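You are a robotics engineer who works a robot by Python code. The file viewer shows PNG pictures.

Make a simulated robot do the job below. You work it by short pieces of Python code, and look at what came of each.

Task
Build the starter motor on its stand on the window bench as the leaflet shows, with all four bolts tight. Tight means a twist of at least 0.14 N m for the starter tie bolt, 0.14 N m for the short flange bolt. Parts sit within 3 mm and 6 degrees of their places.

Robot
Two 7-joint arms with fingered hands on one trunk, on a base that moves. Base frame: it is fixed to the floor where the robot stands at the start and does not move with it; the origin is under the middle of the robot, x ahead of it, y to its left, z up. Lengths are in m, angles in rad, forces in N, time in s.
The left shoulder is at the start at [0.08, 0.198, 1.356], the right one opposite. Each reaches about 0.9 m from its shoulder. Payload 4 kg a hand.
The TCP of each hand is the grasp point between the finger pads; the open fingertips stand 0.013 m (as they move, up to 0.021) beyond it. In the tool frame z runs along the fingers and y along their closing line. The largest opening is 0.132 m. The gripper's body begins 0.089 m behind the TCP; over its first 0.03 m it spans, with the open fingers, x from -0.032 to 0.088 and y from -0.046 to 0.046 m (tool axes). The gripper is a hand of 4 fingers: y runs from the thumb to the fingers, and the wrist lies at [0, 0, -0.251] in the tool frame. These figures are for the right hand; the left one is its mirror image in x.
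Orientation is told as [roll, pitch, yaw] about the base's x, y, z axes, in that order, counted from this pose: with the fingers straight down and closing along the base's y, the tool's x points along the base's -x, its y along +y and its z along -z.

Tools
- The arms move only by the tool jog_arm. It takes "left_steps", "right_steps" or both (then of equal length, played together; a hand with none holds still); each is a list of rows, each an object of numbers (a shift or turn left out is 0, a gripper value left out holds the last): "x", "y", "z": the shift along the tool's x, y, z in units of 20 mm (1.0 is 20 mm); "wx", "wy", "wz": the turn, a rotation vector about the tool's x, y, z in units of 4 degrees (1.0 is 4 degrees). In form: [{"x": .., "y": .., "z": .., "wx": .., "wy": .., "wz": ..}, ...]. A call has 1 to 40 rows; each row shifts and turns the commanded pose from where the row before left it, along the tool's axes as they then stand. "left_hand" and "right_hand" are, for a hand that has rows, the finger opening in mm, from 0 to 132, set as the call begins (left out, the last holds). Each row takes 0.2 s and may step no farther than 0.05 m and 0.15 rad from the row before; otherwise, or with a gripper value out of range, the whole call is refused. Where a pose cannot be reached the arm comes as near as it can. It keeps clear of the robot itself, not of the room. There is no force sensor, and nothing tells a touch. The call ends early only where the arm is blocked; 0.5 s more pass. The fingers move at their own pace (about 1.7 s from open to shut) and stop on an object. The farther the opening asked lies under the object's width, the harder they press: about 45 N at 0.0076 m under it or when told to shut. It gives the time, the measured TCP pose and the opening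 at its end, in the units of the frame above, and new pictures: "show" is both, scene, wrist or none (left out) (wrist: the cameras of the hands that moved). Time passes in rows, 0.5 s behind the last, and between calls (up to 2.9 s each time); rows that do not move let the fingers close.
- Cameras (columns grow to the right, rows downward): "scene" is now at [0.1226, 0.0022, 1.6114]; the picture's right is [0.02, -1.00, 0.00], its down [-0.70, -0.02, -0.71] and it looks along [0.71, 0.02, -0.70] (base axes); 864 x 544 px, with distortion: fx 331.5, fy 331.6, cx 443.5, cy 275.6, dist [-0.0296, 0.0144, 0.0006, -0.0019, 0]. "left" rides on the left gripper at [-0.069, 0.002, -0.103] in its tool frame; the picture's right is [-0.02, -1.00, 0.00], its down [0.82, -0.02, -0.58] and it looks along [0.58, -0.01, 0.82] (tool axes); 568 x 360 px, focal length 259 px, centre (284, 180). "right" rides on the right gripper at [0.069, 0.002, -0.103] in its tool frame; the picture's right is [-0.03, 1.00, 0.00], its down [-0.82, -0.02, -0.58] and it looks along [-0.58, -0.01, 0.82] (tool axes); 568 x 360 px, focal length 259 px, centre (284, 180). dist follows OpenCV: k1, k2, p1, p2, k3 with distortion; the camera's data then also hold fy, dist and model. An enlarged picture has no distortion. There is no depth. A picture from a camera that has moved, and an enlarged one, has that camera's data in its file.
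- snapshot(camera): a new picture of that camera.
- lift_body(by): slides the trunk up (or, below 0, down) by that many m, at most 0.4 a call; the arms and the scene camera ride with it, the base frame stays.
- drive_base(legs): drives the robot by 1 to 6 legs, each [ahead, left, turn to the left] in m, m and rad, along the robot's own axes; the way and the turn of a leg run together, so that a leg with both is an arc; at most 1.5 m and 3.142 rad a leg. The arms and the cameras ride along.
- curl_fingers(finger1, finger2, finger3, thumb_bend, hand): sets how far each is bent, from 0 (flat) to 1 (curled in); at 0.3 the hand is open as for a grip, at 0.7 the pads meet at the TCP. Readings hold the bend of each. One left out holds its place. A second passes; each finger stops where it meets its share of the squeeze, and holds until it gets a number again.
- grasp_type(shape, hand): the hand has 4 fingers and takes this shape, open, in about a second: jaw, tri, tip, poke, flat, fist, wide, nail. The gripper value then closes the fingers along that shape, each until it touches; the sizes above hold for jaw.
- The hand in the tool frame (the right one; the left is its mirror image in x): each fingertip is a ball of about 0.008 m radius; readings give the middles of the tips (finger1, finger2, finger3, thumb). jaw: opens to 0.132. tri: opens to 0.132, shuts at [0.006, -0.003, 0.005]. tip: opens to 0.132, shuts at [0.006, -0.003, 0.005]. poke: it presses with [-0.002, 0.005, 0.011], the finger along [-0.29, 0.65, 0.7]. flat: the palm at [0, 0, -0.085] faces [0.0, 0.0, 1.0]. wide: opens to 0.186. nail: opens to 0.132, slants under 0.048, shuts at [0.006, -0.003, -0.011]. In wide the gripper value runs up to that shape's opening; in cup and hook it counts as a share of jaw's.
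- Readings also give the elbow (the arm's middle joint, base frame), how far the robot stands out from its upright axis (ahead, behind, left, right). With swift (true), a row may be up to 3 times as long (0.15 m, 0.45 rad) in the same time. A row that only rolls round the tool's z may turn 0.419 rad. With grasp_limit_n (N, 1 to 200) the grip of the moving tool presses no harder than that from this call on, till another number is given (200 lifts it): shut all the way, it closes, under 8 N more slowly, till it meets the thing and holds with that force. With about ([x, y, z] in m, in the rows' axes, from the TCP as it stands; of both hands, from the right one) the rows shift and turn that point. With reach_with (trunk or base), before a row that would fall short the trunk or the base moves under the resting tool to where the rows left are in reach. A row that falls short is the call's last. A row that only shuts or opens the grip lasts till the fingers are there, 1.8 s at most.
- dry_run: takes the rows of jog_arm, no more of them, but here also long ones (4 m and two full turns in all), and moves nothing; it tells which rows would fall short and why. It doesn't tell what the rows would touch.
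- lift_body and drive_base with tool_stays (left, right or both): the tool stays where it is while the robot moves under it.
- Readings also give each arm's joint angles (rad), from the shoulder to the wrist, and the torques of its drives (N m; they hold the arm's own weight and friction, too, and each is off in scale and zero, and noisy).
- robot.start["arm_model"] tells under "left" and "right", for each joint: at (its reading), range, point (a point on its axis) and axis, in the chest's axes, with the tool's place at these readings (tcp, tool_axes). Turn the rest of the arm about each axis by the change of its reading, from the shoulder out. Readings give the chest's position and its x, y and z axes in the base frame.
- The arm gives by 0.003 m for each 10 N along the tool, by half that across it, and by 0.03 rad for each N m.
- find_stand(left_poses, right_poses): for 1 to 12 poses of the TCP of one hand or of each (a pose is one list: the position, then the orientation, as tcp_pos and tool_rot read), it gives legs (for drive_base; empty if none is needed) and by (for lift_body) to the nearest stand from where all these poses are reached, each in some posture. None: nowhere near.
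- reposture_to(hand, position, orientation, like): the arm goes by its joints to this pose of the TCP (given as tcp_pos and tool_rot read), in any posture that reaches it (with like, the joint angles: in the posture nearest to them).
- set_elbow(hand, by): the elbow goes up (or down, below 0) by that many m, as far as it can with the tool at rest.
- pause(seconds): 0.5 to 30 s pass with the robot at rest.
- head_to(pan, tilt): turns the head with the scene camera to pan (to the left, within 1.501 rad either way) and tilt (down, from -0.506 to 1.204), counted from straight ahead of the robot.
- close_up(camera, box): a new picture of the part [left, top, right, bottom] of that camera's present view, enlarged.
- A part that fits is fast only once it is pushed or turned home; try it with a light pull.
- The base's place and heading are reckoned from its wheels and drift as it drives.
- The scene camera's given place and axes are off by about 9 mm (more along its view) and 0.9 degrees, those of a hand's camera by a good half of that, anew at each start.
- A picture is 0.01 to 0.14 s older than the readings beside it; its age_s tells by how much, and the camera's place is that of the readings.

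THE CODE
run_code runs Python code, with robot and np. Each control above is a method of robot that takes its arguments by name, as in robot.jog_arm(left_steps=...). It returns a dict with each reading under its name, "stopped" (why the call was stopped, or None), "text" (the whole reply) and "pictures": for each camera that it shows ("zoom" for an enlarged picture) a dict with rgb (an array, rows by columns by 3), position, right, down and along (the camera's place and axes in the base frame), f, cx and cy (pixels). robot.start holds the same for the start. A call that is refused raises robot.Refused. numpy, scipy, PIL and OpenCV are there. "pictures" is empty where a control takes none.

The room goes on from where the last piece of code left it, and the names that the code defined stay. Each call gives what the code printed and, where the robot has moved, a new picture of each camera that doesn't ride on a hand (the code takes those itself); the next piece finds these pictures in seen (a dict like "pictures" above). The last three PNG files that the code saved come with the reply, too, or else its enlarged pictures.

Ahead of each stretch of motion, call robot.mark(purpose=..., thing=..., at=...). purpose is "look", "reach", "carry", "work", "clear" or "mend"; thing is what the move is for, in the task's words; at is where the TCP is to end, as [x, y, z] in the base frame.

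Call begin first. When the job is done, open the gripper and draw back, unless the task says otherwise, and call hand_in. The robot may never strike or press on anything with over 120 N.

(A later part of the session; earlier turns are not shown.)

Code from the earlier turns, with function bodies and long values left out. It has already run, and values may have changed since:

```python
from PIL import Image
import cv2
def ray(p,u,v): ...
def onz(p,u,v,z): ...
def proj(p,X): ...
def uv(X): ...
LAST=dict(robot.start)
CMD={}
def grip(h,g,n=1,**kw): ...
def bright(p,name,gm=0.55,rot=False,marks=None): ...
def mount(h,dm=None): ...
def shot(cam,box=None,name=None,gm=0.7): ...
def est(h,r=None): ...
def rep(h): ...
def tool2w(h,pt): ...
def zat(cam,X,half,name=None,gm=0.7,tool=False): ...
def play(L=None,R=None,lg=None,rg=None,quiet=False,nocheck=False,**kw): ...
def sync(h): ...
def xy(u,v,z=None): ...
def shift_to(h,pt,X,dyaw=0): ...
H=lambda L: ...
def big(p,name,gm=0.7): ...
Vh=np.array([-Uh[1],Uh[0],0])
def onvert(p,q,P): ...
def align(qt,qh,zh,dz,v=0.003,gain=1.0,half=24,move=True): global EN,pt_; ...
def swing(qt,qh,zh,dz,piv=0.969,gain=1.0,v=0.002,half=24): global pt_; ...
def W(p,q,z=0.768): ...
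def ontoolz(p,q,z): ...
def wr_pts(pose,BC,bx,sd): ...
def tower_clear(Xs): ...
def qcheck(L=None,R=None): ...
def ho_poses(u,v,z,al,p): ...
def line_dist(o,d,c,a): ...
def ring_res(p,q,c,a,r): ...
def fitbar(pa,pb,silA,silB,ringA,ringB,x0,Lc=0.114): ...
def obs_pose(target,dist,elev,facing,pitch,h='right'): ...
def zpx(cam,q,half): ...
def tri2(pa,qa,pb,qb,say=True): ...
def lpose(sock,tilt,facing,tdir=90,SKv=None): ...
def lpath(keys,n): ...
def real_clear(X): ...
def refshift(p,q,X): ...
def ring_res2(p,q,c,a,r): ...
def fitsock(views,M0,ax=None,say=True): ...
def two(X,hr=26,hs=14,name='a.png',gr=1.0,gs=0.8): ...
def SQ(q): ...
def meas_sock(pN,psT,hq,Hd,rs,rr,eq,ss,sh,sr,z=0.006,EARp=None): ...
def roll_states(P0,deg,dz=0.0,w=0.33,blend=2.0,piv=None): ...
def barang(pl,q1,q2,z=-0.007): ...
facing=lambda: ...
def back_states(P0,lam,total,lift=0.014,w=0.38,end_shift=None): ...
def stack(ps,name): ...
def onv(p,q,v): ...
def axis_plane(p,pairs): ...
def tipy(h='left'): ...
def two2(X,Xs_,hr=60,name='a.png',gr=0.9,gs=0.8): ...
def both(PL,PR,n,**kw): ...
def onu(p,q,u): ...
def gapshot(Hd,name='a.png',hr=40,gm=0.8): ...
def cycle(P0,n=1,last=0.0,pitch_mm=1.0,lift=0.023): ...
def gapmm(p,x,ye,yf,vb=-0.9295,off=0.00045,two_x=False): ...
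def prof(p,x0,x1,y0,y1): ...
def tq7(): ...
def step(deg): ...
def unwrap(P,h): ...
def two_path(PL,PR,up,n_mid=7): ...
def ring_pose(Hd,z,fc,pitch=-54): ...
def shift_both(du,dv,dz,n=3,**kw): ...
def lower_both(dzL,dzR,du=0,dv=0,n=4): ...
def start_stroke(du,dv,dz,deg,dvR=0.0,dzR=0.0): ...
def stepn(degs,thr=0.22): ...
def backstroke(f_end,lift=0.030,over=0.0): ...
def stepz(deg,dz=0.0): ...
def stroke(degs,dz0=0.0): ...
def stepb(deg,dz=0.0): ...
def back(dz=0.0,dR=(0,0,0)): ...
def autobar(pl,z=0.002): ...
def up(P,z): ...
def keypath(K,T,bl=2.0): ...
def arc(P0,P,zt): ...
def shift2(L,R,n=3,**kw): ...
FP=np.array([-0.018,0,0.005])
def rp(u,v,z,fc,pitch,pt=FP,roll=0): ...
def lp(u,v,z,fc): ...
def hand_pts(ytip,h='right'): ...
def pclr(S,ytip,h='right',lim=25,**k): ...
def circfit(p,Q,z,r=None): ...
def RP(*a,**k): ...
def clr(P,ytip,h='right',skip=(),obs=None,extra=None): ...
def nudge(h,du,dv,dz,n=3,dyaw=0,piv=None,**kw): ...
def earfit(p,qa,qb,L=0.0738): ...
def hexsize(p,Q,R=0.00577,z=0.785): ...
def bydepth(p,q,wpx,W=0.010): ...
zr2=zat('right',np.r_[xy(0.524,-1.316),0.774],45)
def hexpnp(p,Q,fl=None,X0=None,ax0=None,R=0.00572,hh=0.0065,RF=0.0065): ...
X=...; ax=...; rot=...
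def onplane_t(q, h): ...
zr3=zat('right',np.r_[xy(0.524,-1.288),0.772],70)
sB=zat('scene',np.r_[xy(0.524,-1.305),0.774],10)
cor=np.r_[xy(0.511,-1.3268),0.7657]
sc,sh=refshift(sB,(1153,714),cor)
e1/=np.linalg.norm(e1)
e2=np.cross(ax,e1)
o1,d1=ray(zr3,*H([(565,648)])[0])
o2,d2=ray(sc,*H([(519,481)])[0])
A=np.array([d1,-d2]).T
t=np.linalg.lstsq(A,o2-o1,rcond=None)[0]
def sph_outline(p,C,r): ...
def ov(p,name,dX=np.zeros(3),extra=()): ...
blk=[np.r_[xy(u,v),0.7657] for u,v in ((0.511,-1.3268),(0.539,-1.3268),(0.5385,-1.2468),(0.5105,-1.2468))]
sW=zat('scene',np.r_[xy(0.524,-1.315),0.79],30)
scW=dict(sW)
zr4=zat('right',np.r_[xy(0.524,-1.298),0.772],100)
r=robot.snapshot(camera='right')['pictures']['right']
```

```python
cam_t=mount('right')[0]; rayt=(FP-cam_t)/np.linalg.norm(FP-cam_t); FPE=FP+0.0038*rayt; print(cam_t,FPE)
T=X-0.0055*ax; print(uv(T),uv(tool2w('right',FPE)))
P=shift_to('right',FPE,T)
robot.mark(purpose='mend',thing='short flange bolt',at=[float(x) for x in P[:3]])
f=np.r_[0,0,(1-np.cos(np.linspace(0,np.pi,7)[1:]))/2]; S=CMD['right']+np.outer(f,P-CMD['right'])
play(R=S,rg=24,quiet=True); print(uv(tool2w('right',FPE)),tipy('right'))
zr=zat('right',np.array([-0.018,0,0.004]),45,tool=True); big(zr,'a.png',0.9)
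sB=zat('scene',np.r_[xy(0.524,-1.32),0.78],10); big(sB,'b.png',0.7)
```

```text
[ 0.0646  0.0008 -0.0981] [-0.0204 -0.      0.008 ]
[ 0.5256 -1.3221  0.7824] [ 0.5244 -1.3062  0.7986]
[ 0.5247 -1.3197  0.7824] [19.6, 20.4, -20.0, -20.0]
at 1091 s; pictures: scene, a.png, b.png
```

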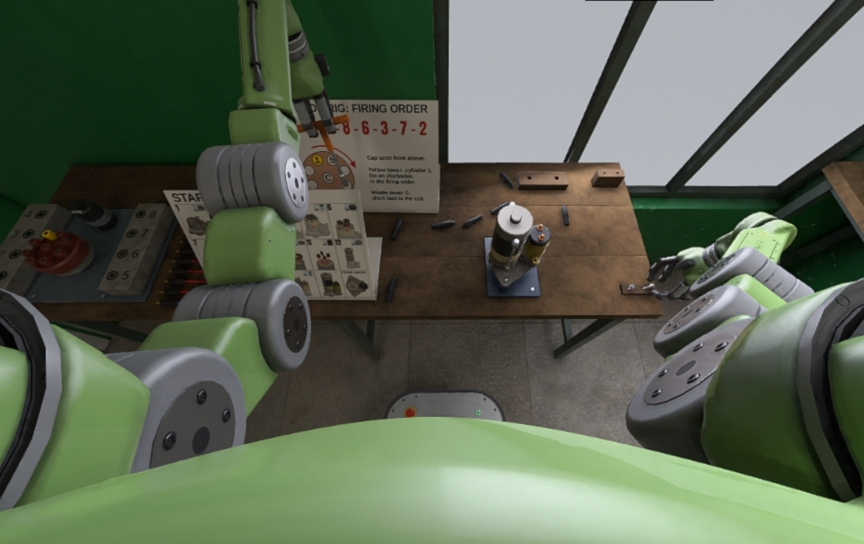

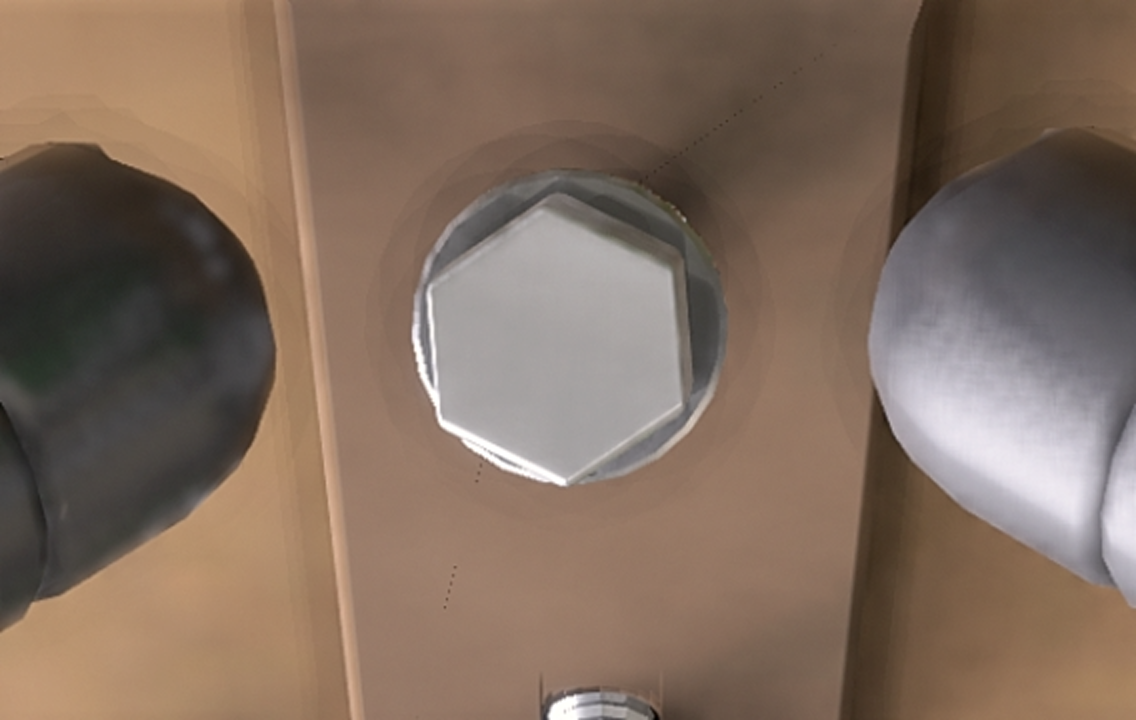

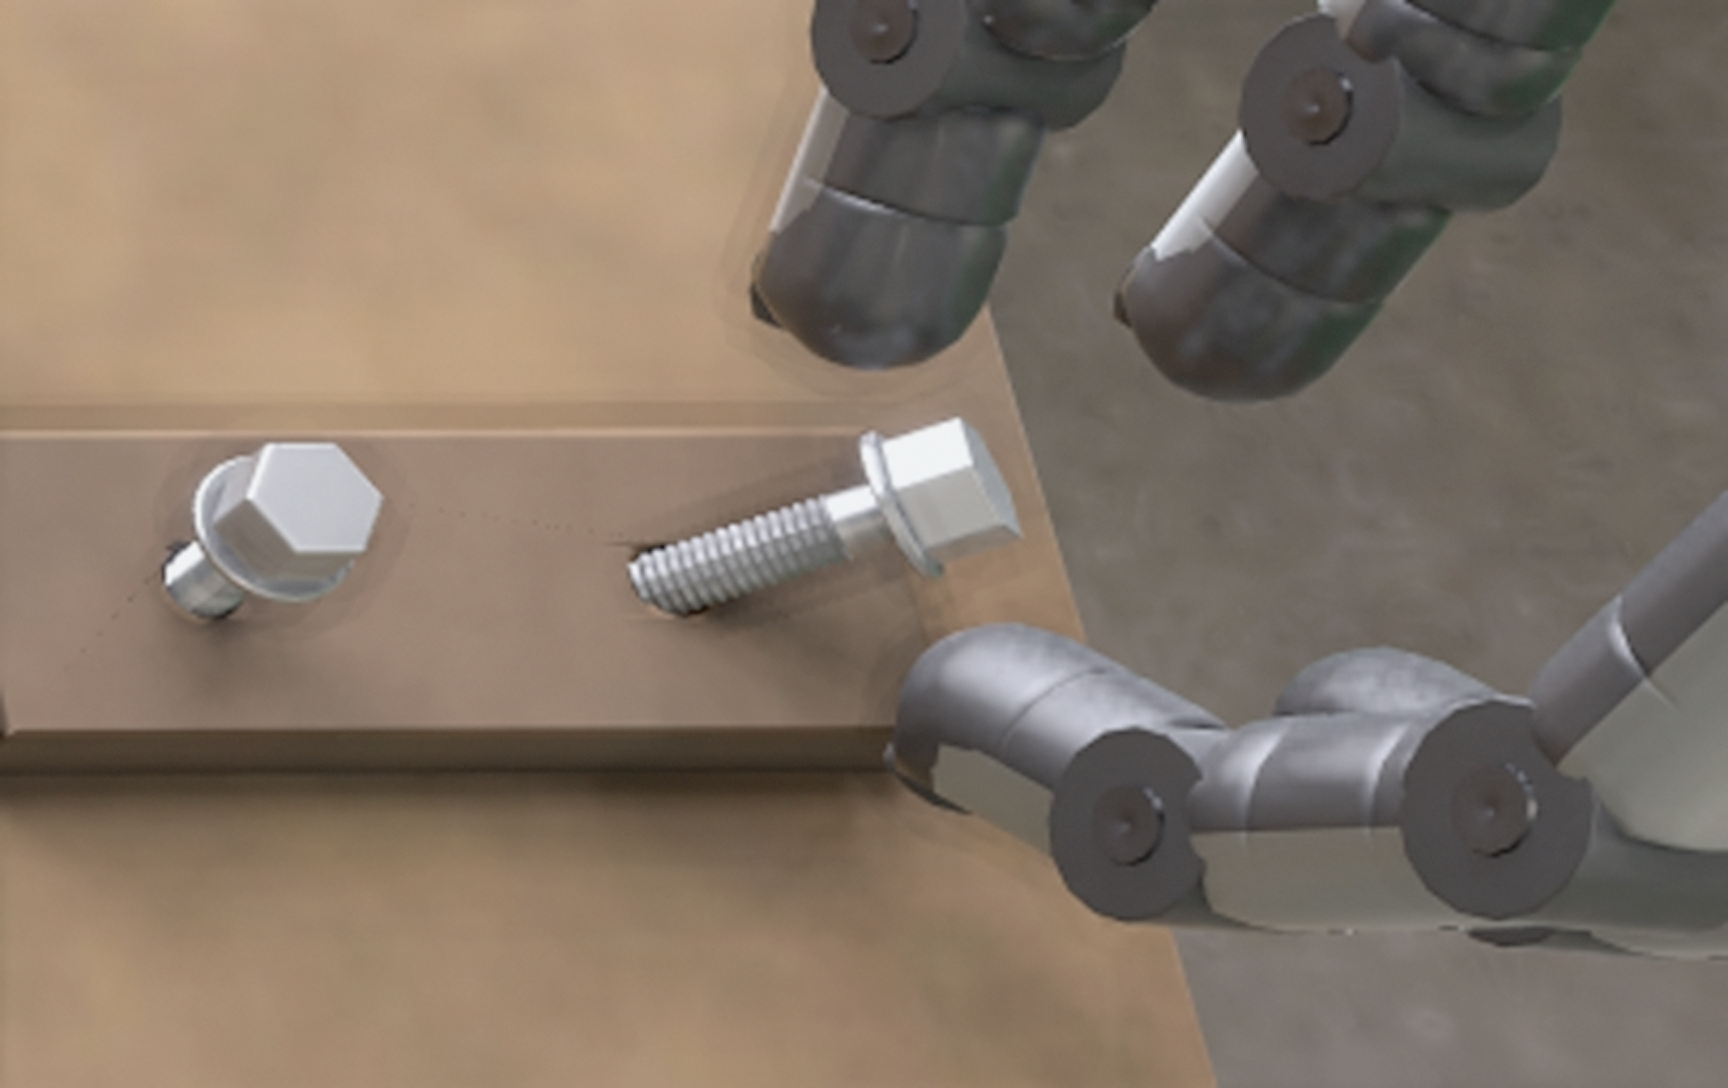

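```python
nudge('right',0.3,-0.9,0.9,n=2)
zr=zat('right',np.array([-0.018,0,0.004]),45,tool=True); big(zr,'a.png',0.9)
sB=zat('scene',np.r_[xy(0.524,-1.32),0.78],10); big(sB,'b.png',0.7)
```

```text
moved [ 0.4 -1.9  1.2] off [-0.1 -0.  -1.2 -2.5 -1.8  1.4] [19.6, 20.4, -20.0, -20.0]
at 1092 s; pictures: scene, a.png, b.png
```

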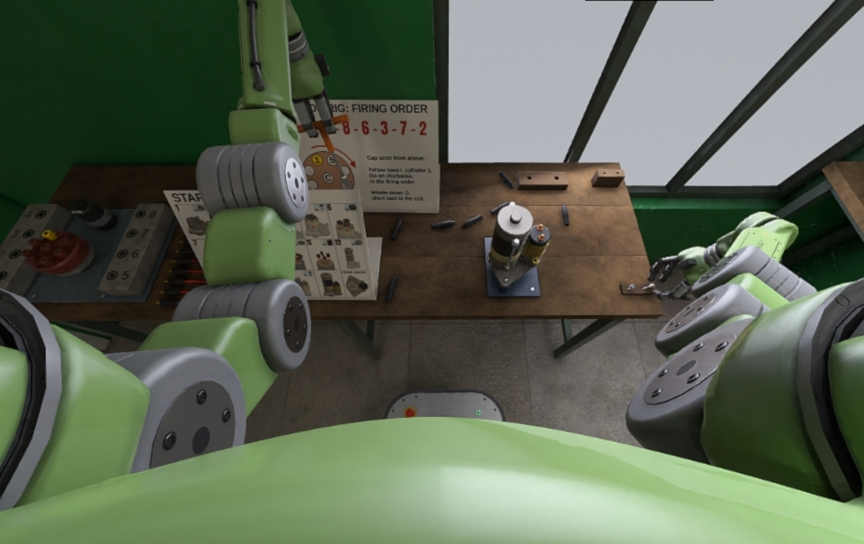

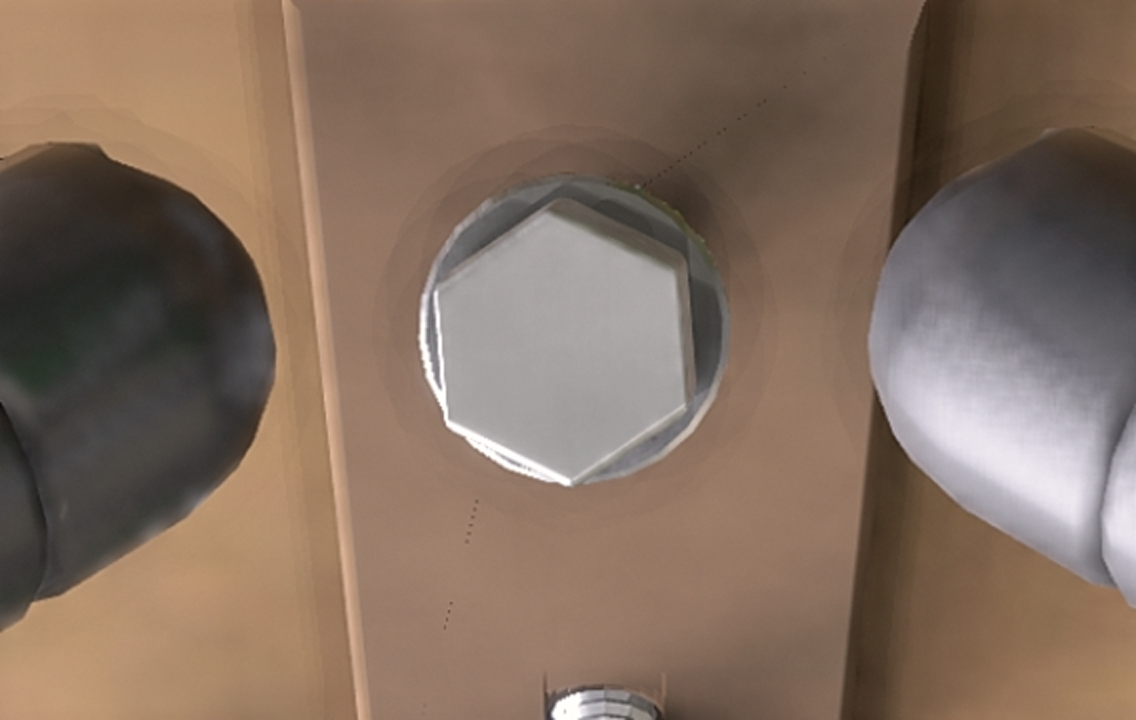

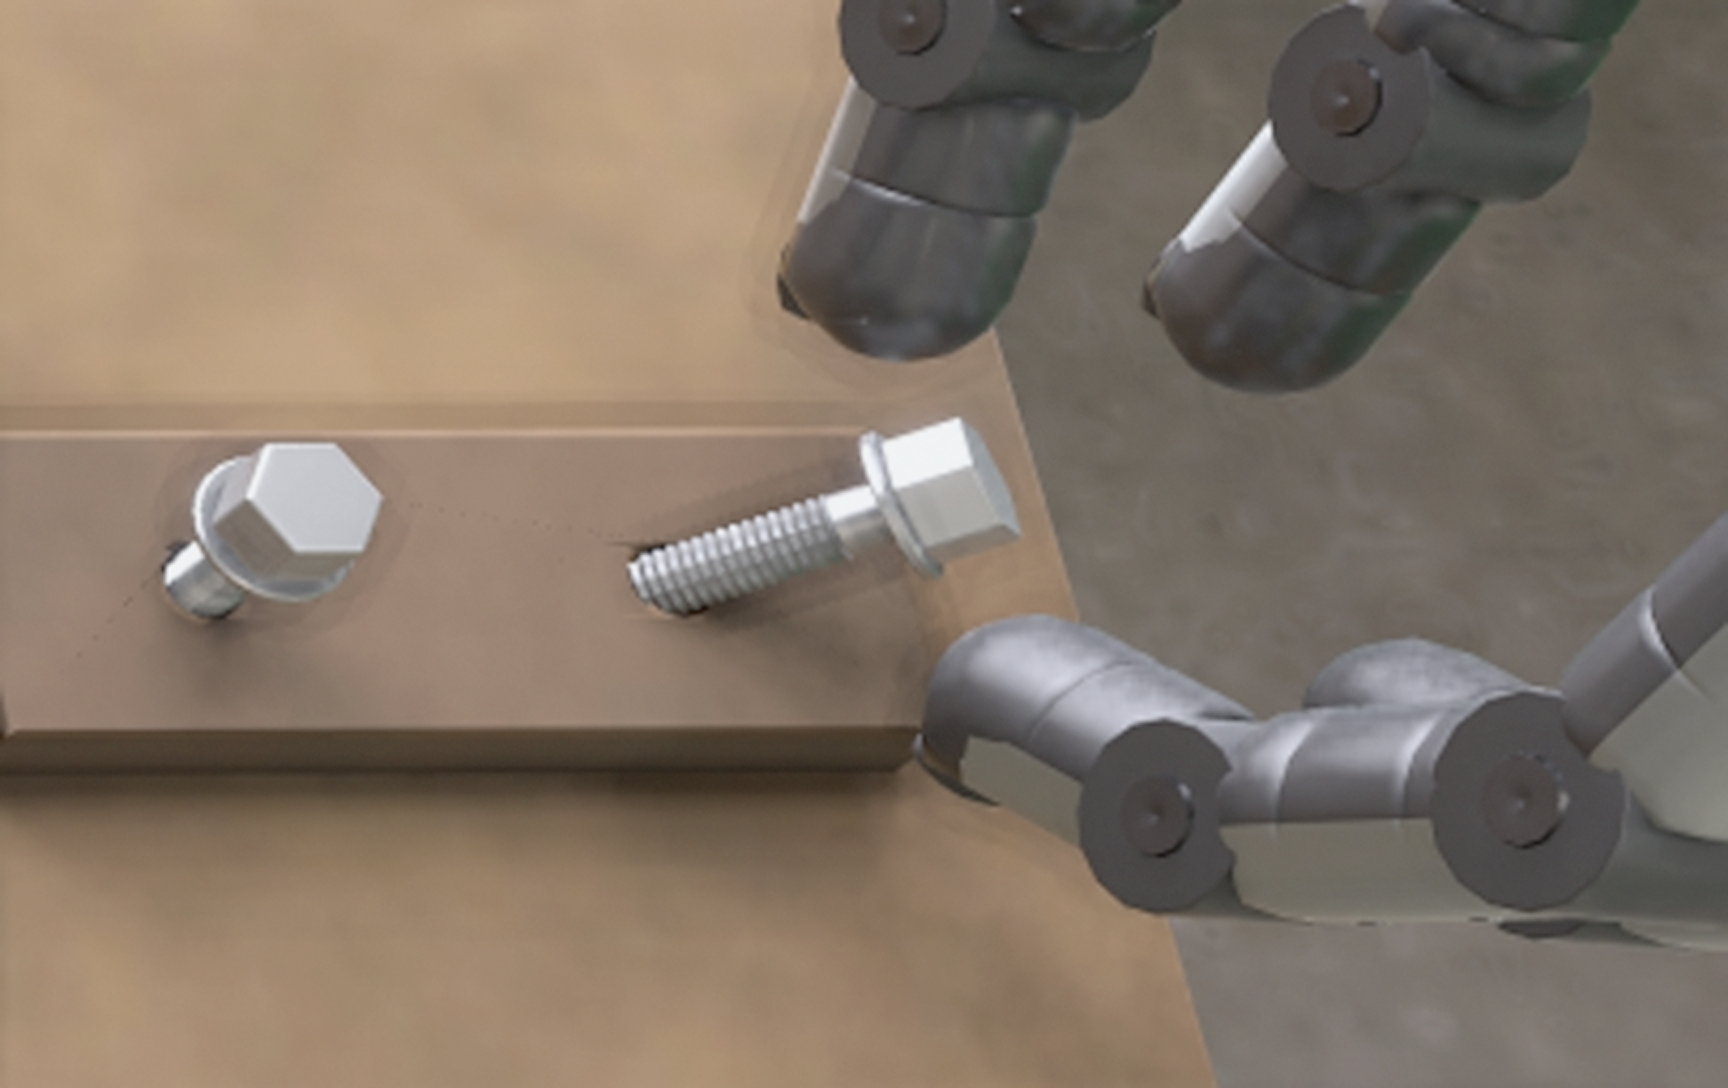

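```python
nudge('right',0.1,0.6,-0.6,n=2)
zr=zat('right',np.array([-0.018,0,0.004]),45,tool=True); big(zr,'a.png',0.9)
sB=zat('scene',np.r_[xy(0.524,-1.32),0.78],10); big(sB,'b.png',0.7)
```

```text
moved [ 0.1 -0.5 -0.4] off [ 0.1 -1.1 -1.  -3.  -1.   2.1] [19.6, 20.4, -20.0, -20.0]
at 1093 s; pictures: scene, a.png, b.png
```

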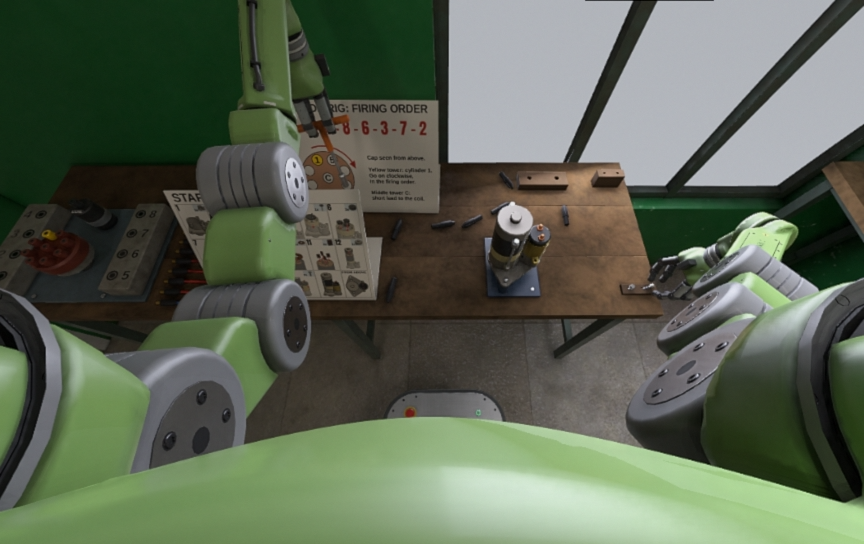

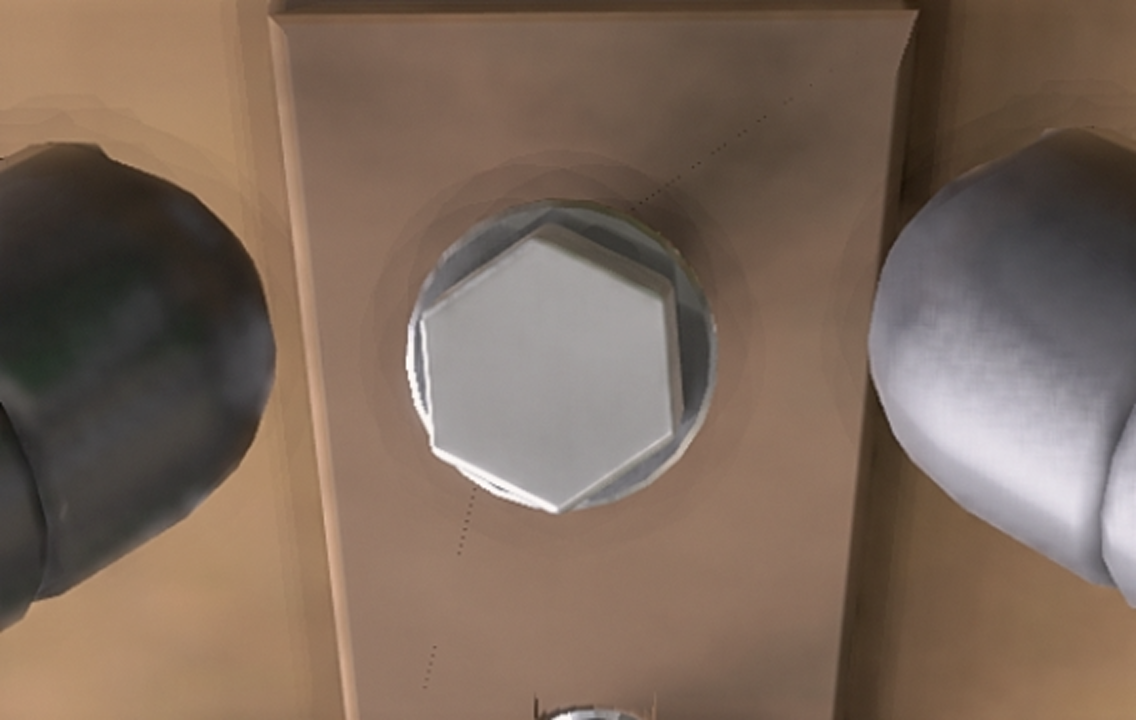

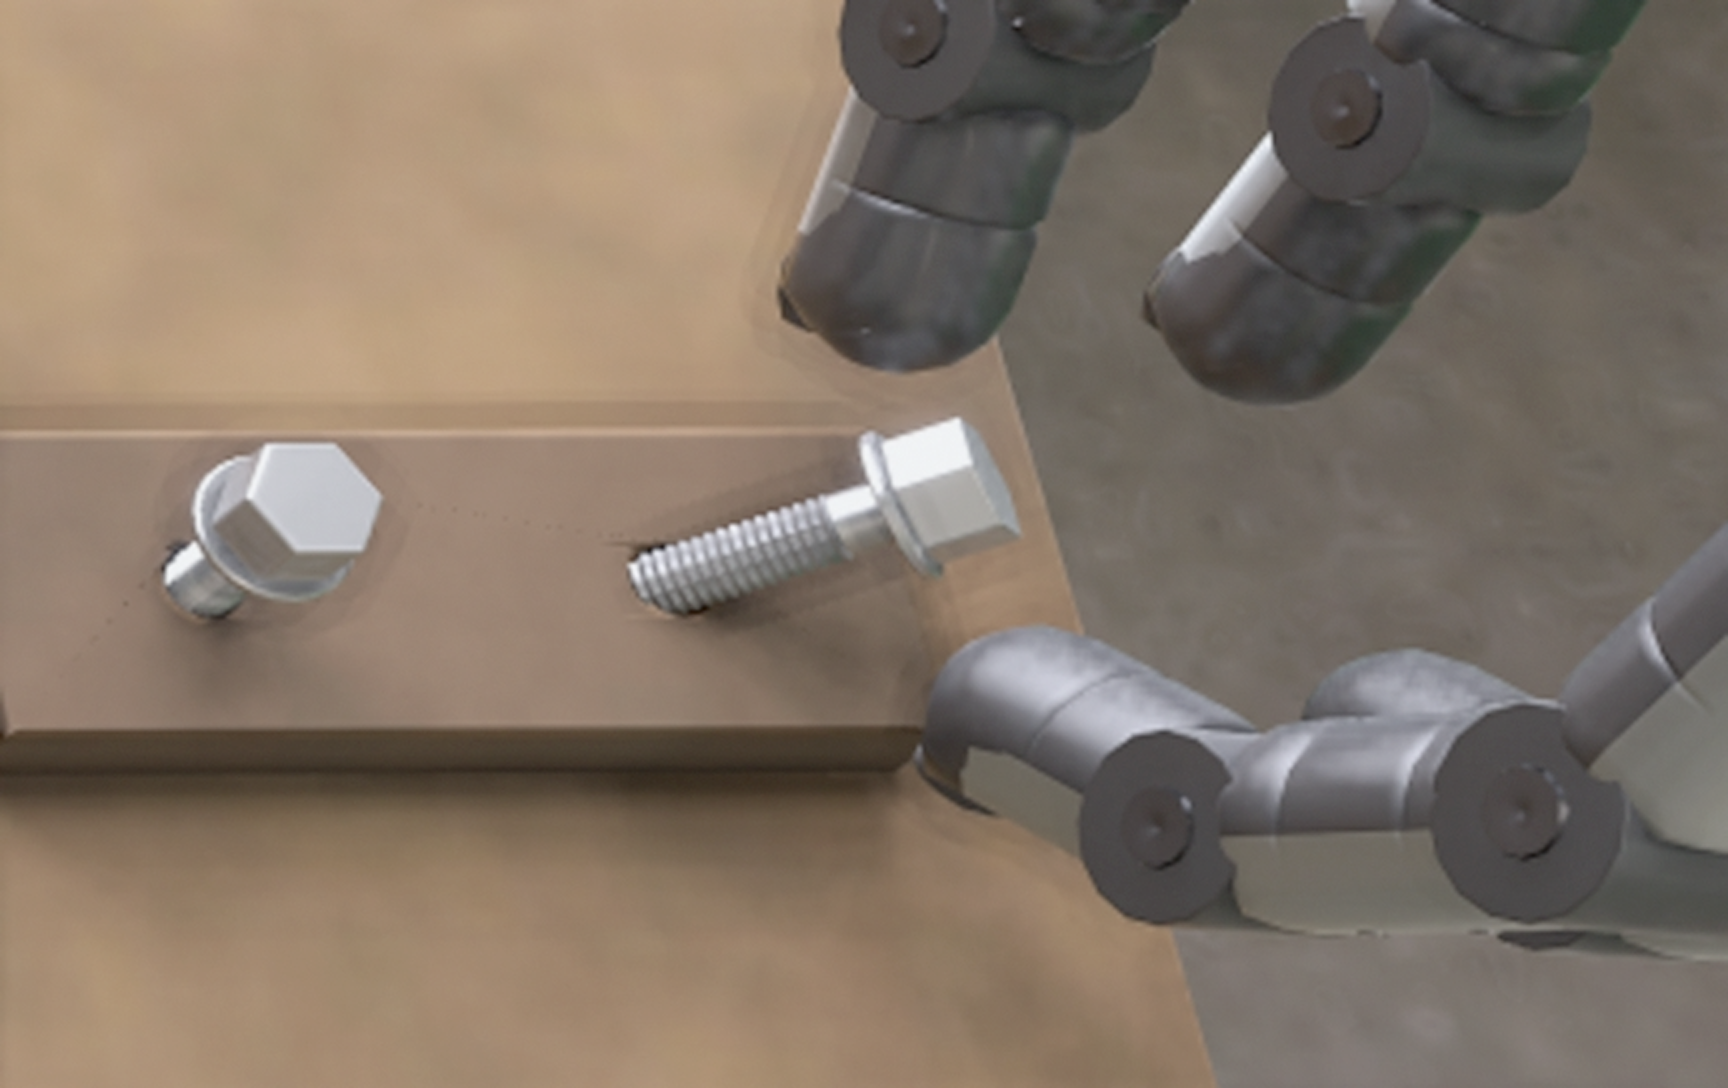

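```python
nudge('right',0.6,1.2,0.1,n=2)
zr=zat('right',np.array([-0.018,0,0.004]),45,tool=True); big(zr,'a.png',0.9)
sB=zat('scene',np.r_[xy(0.524,-1.32),0.78],10); big(sB,'b.png',0.7)
```

```text
moved [-0.6  1.9 -1.1] off [-1.2 -0.8 -2.1 -1.4 -2.4  1.4] [19.6, 20.4, -20.0, -20.0]
at 1094 s; pictures: scene, a.png, b.png
```

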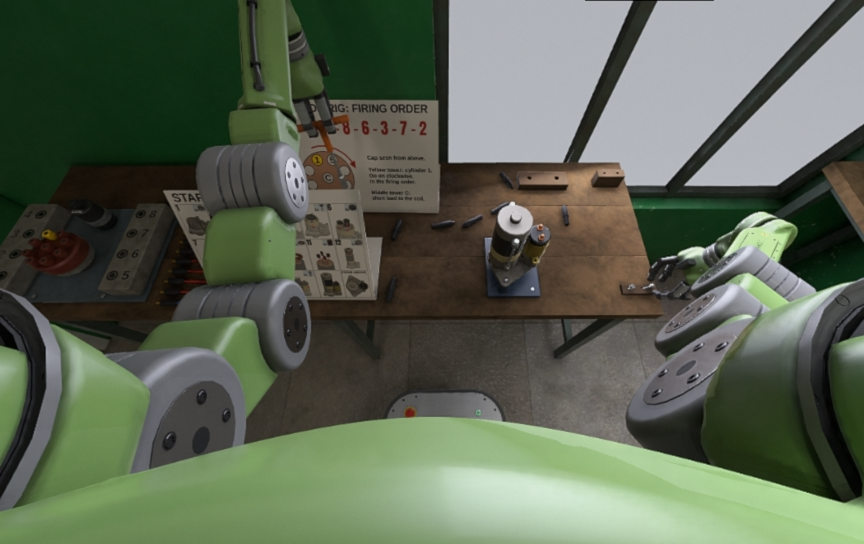

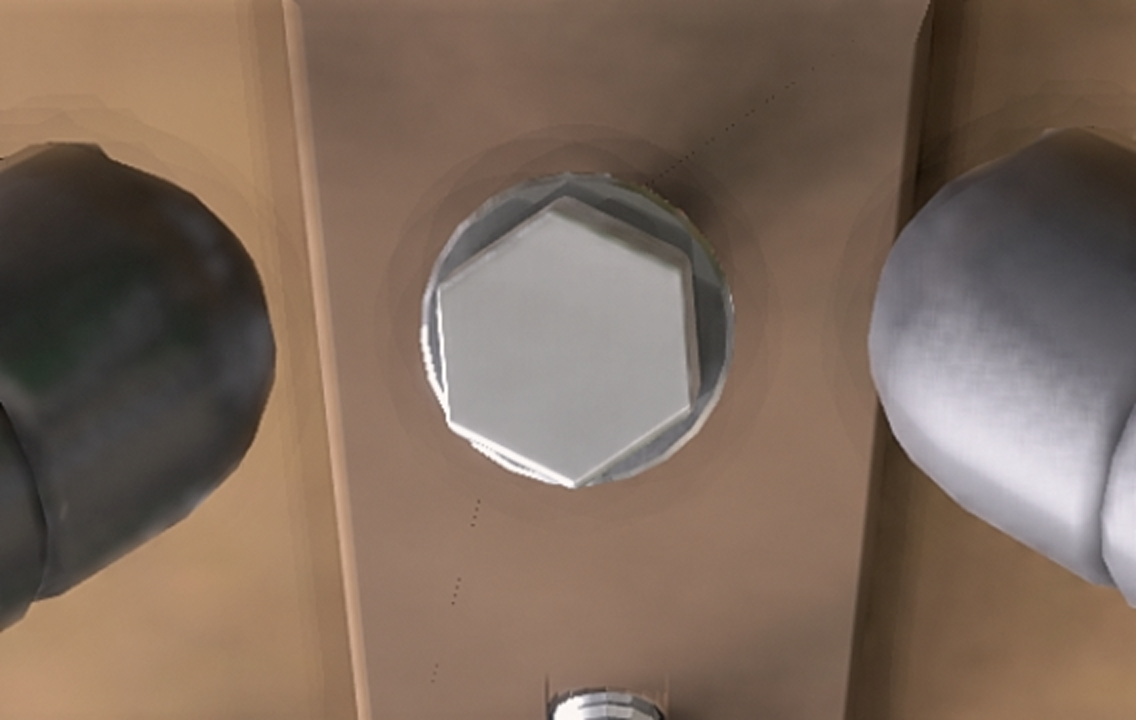

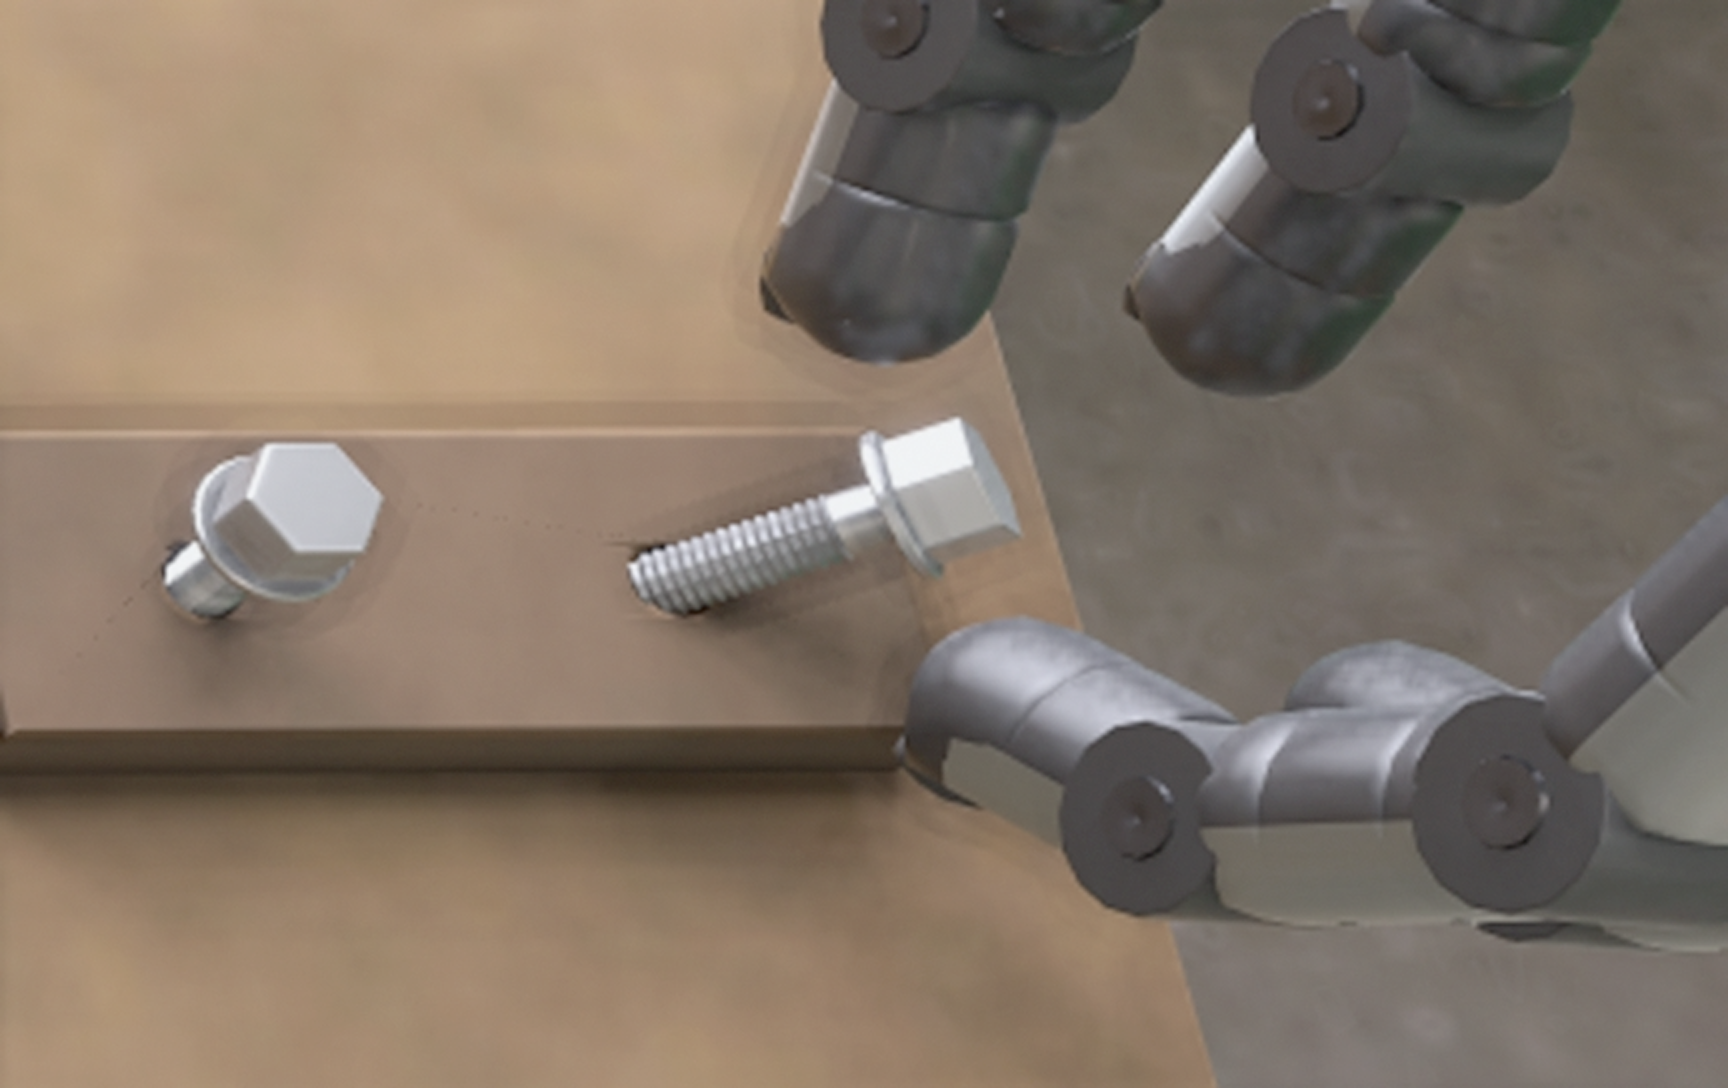

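```python
import inspect
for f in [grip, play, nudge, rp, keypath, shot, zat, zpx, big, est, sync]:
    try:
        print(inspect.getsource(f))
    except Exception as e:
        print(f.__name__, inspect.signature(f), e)
print(CMD['right'], CMD['left'])
rep()
```

```text
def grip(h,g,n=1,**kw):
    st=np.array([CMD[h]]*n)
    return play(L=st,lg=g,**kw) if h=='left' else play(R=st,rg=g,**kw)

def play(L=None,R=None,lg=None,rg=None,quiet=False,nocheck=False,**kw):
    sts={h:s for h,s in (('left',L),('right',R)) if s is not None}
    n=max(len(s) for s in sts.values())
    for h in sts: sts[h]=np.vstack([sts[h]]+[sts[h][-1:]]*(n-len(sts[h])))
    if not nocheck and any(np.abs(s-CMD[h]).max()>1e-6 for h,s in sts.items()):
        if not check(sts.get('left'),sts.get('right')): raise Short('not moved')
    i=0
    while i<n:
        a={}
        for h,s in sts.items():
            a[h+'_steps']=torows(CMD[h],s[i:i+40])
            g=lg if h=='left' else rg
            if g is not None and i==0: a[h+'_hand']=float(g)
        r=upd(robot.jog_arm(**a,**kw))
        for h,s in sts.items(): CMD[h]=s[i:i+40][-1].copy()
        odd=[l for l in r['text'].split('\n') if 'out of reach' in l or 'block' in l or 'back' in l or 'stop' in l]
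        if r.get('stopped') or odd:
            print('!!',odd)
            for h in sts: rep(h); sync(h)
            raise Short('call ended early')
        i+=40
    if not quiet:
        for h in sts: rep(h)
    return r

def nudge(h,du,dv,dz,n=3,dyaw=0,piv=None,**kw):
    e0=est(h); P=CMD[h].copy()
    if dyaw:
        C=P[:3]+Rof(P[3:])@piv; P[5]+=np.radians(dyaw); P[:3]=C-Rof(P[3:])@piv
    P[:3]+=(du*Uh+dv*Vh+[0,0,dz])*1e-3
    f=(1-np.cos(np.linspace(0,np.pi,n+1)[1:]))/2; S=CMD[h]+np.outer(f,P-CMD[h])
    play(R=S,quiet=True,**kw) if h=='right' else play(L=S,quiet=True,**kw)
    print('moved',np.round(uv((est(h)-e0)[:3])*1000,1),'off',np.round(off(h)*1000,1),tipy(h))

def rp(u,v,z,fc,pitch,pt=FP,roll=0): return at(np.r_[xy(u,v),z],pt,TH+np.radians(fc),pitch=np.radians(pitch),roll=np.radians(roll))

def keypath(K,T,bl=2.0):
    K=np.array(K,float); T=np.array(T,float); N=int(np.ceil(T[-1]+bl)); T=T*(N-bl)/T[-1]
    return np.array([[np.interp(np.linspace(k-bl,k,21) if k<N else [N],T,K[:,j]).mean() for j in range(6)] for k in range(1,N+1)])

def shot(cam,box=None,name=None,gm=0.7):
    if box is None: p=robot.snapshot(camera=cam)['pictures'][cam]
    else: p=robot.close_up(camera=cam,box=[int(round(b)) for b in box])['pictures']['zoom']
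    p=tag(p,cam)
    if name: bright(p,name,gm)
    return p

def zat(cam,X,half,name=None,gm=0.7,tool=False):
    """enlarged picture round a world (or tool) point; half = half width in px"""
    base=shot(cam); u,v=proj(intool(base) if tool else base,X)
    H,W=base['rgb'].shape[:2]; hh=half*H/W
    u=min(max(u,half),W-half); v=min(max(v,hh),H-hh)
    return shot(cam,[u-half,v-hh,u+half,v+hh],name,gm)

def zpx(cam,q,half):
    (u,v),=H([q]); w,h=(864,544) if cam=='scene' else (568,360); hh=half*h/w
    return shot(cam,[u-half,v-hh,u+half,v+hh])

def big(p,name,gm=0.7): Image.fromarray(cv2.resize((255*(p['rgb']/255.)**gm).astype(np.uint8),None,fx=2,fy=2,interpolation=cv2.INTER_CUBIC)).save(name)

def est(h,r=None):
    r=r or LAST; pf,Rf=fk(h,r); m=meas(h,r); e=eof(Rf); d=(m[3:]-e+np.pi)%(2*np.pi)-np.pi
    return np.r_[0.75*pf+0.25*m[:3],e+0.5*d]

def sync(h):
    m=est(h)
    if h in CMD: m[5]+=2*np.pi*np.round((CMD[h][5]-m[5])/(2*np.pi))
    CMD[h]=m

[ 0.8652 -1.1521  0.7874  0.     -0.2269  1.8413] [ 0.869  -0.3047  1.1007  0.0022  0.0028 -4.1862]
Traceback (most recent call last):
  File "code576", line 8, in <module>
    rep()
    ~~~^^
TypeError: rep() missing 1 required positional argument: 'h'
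at 1094 s; pictures: none, as the robot has not moved
```

```python
rep('right')
Xb=np.r_[xy(0.5258,-1.324),0.784]
p=zat('right',Xb,70,'a.png')
p2=zat('scene',Xb,40,'b.png')
```

```text
right t 1093.4 pos [ 0.864  -1.1528  0.7853] rot [-0.0014 -0.2293  1.8427] err mm [-1.2 -0.8 -2.1] mrad [-1. -2.  1.] grip 0.0237
   q [0.899, 0.841, 0.037, 0.34, 2.78, 1.676, -1.447] tq [-0.33, 17.65, 10.87, 3.83, 0.23, 0.2, -0.02] elbow [0.6564, -1.0461, 1.1723] chest z 1.3625
at 1094 s; pictures: a.png, b.png
```

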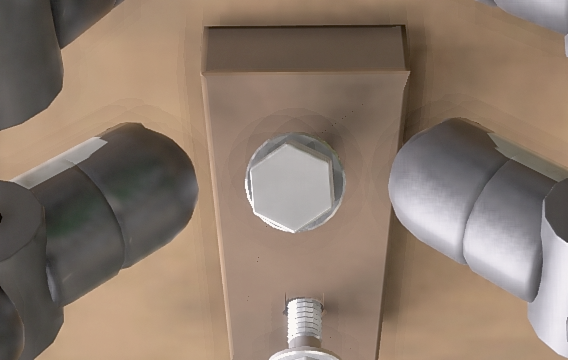

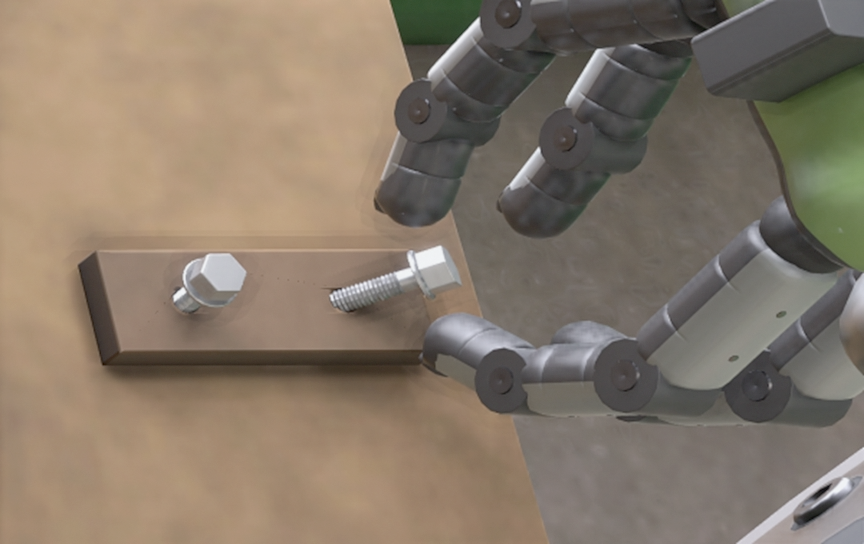

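```python
robot.mark(purpose='mend',thing='short flange bolt',at=[float(x) for x in CMD['right'][:3]])
grip('right',3,n=5,grasp_limit_n=6)
print(tipy('right'))
p=zat('right',Xb,40); p2=zat('scene',Xb,20)
big(p,'a.png'); bright(p2,'b.png',0.7)
```

```text
right t 1095.5 pos [ 0.8648 -1.1534  0.786 ] rot [-0.0024 -0.2286  1.8439] err mm [-0.5 -1.3 -1.4] mrad [-2. -2.  3.] grip 0.0073
   q [0.899, 0.843, 0.037, 0.34, 2.78, 1.676, -1.449] tq [-1.3, 17.26, 11.16, 4.24, 0.32, 0.25, 0.04] elbow [0.6524, -1.0457, 1.1727] chest z 1.3625
[6.2, 10.7, -11.3, -7.8]
at 1096 s; pictures: scene, a.png, b.png
```

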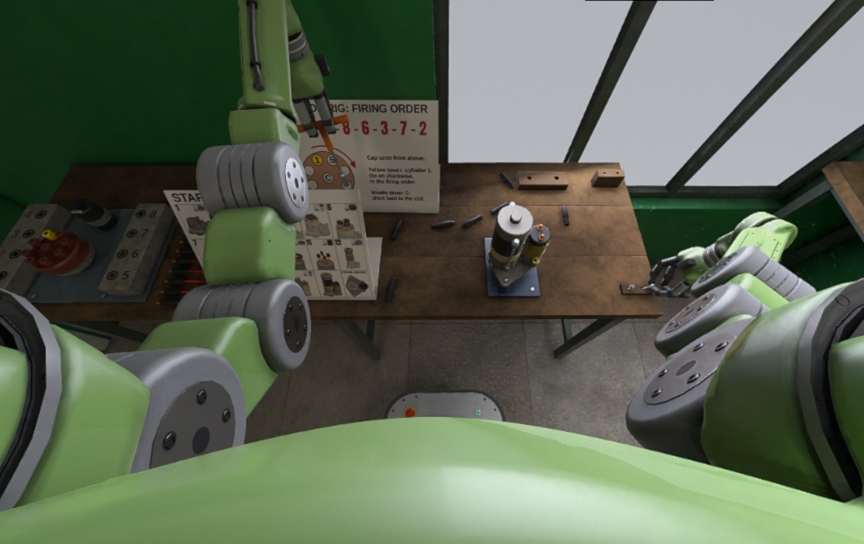

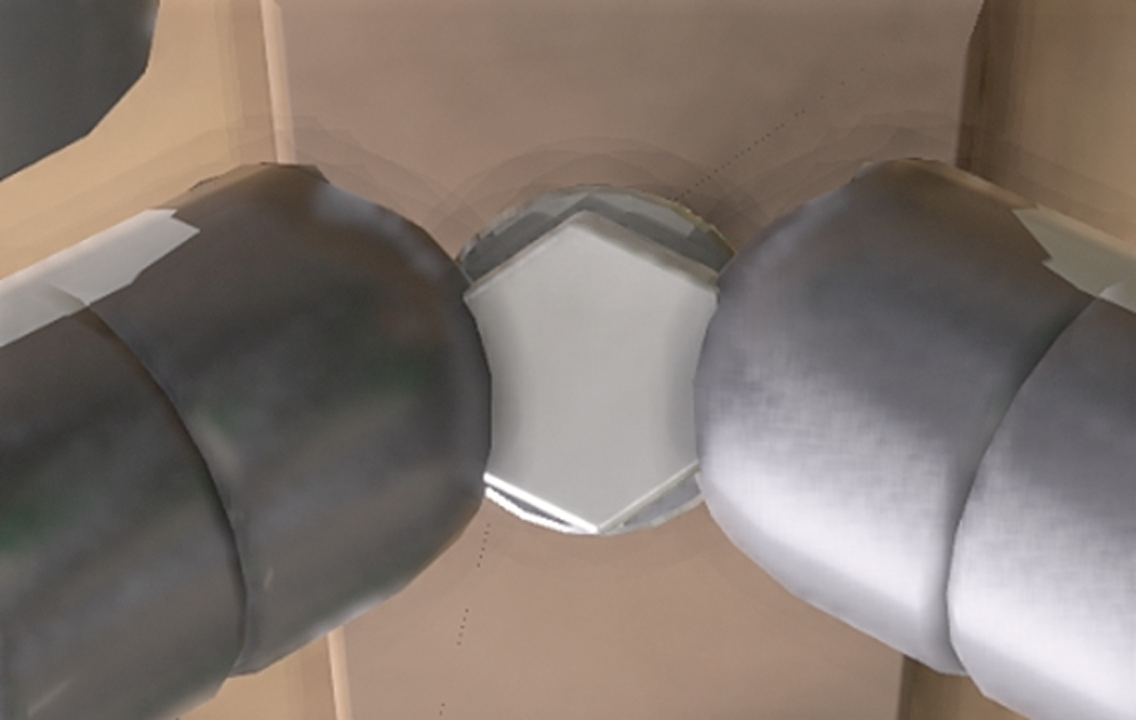

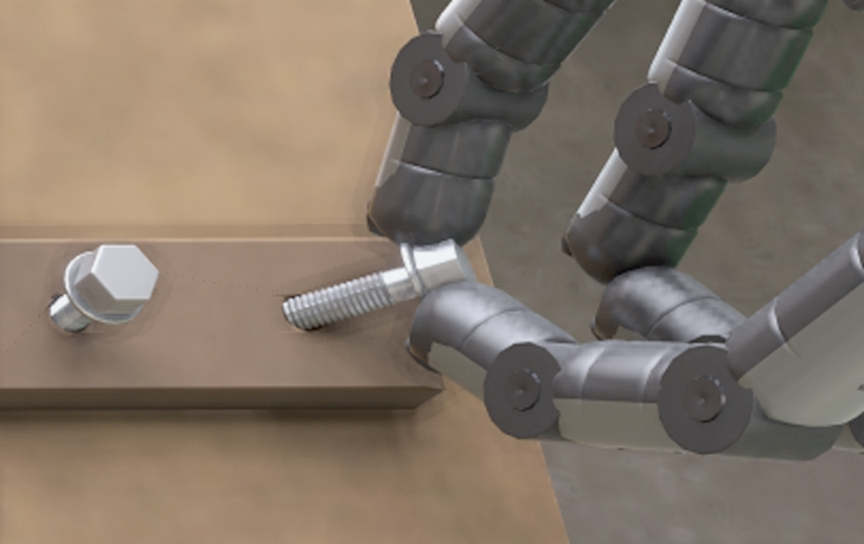

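```python
P0=CMD['right'].copy(); e0=est('right')
dv=np.array([1.0,3.0,6.0,9.5,12.5,14.5,15.0]); dz=np.array([0.3,1.0,1.5,1.5,1.2,1.0,1.0])
S=np.array([P0+np.r_[(a*Vh+[0,0,b])*1e-3,0,0,0] for a,b in zip(dv,dz)])
robot.mark(purpose='mend',thing='short flange bolt',at=[float(x) for x in S[-1][:3]])
play(R=S)
print(np.round(uv((est('right')-e0)[:3])*1000,1),tipy('right'))
Xb=np.r_[xy(0.5245,-1.308),0.780]
p=zat('right',Xb,40); p2=zat('scene',Xb,20)
big(p,'a.png'); bright(p2,'b.png',0.7)
```

```text
right t 1097.5 pos [ 0.8602 -1.1375  0.7882] rot [-0.0022 -0.2279  1.843 ] err mm [-1.   0.1 -0.2] mrad [-2. -1.  2.] grip 0.0072
   q [0.88, 0.651, 0.222, 0.436, 2.731, 1.789, -1.466] tq [-1.01, 16.77, 11.29, 4.11, 0.22, 0.25, 0.01] elbow [0.6364, -1.0285, 1.151] chest z 1.3625
[-0.2 16.5  2.2] [6.2, 8.9, -9.0, -7.8]
at 1098 s; pictures: scene, a.png, b.png
```

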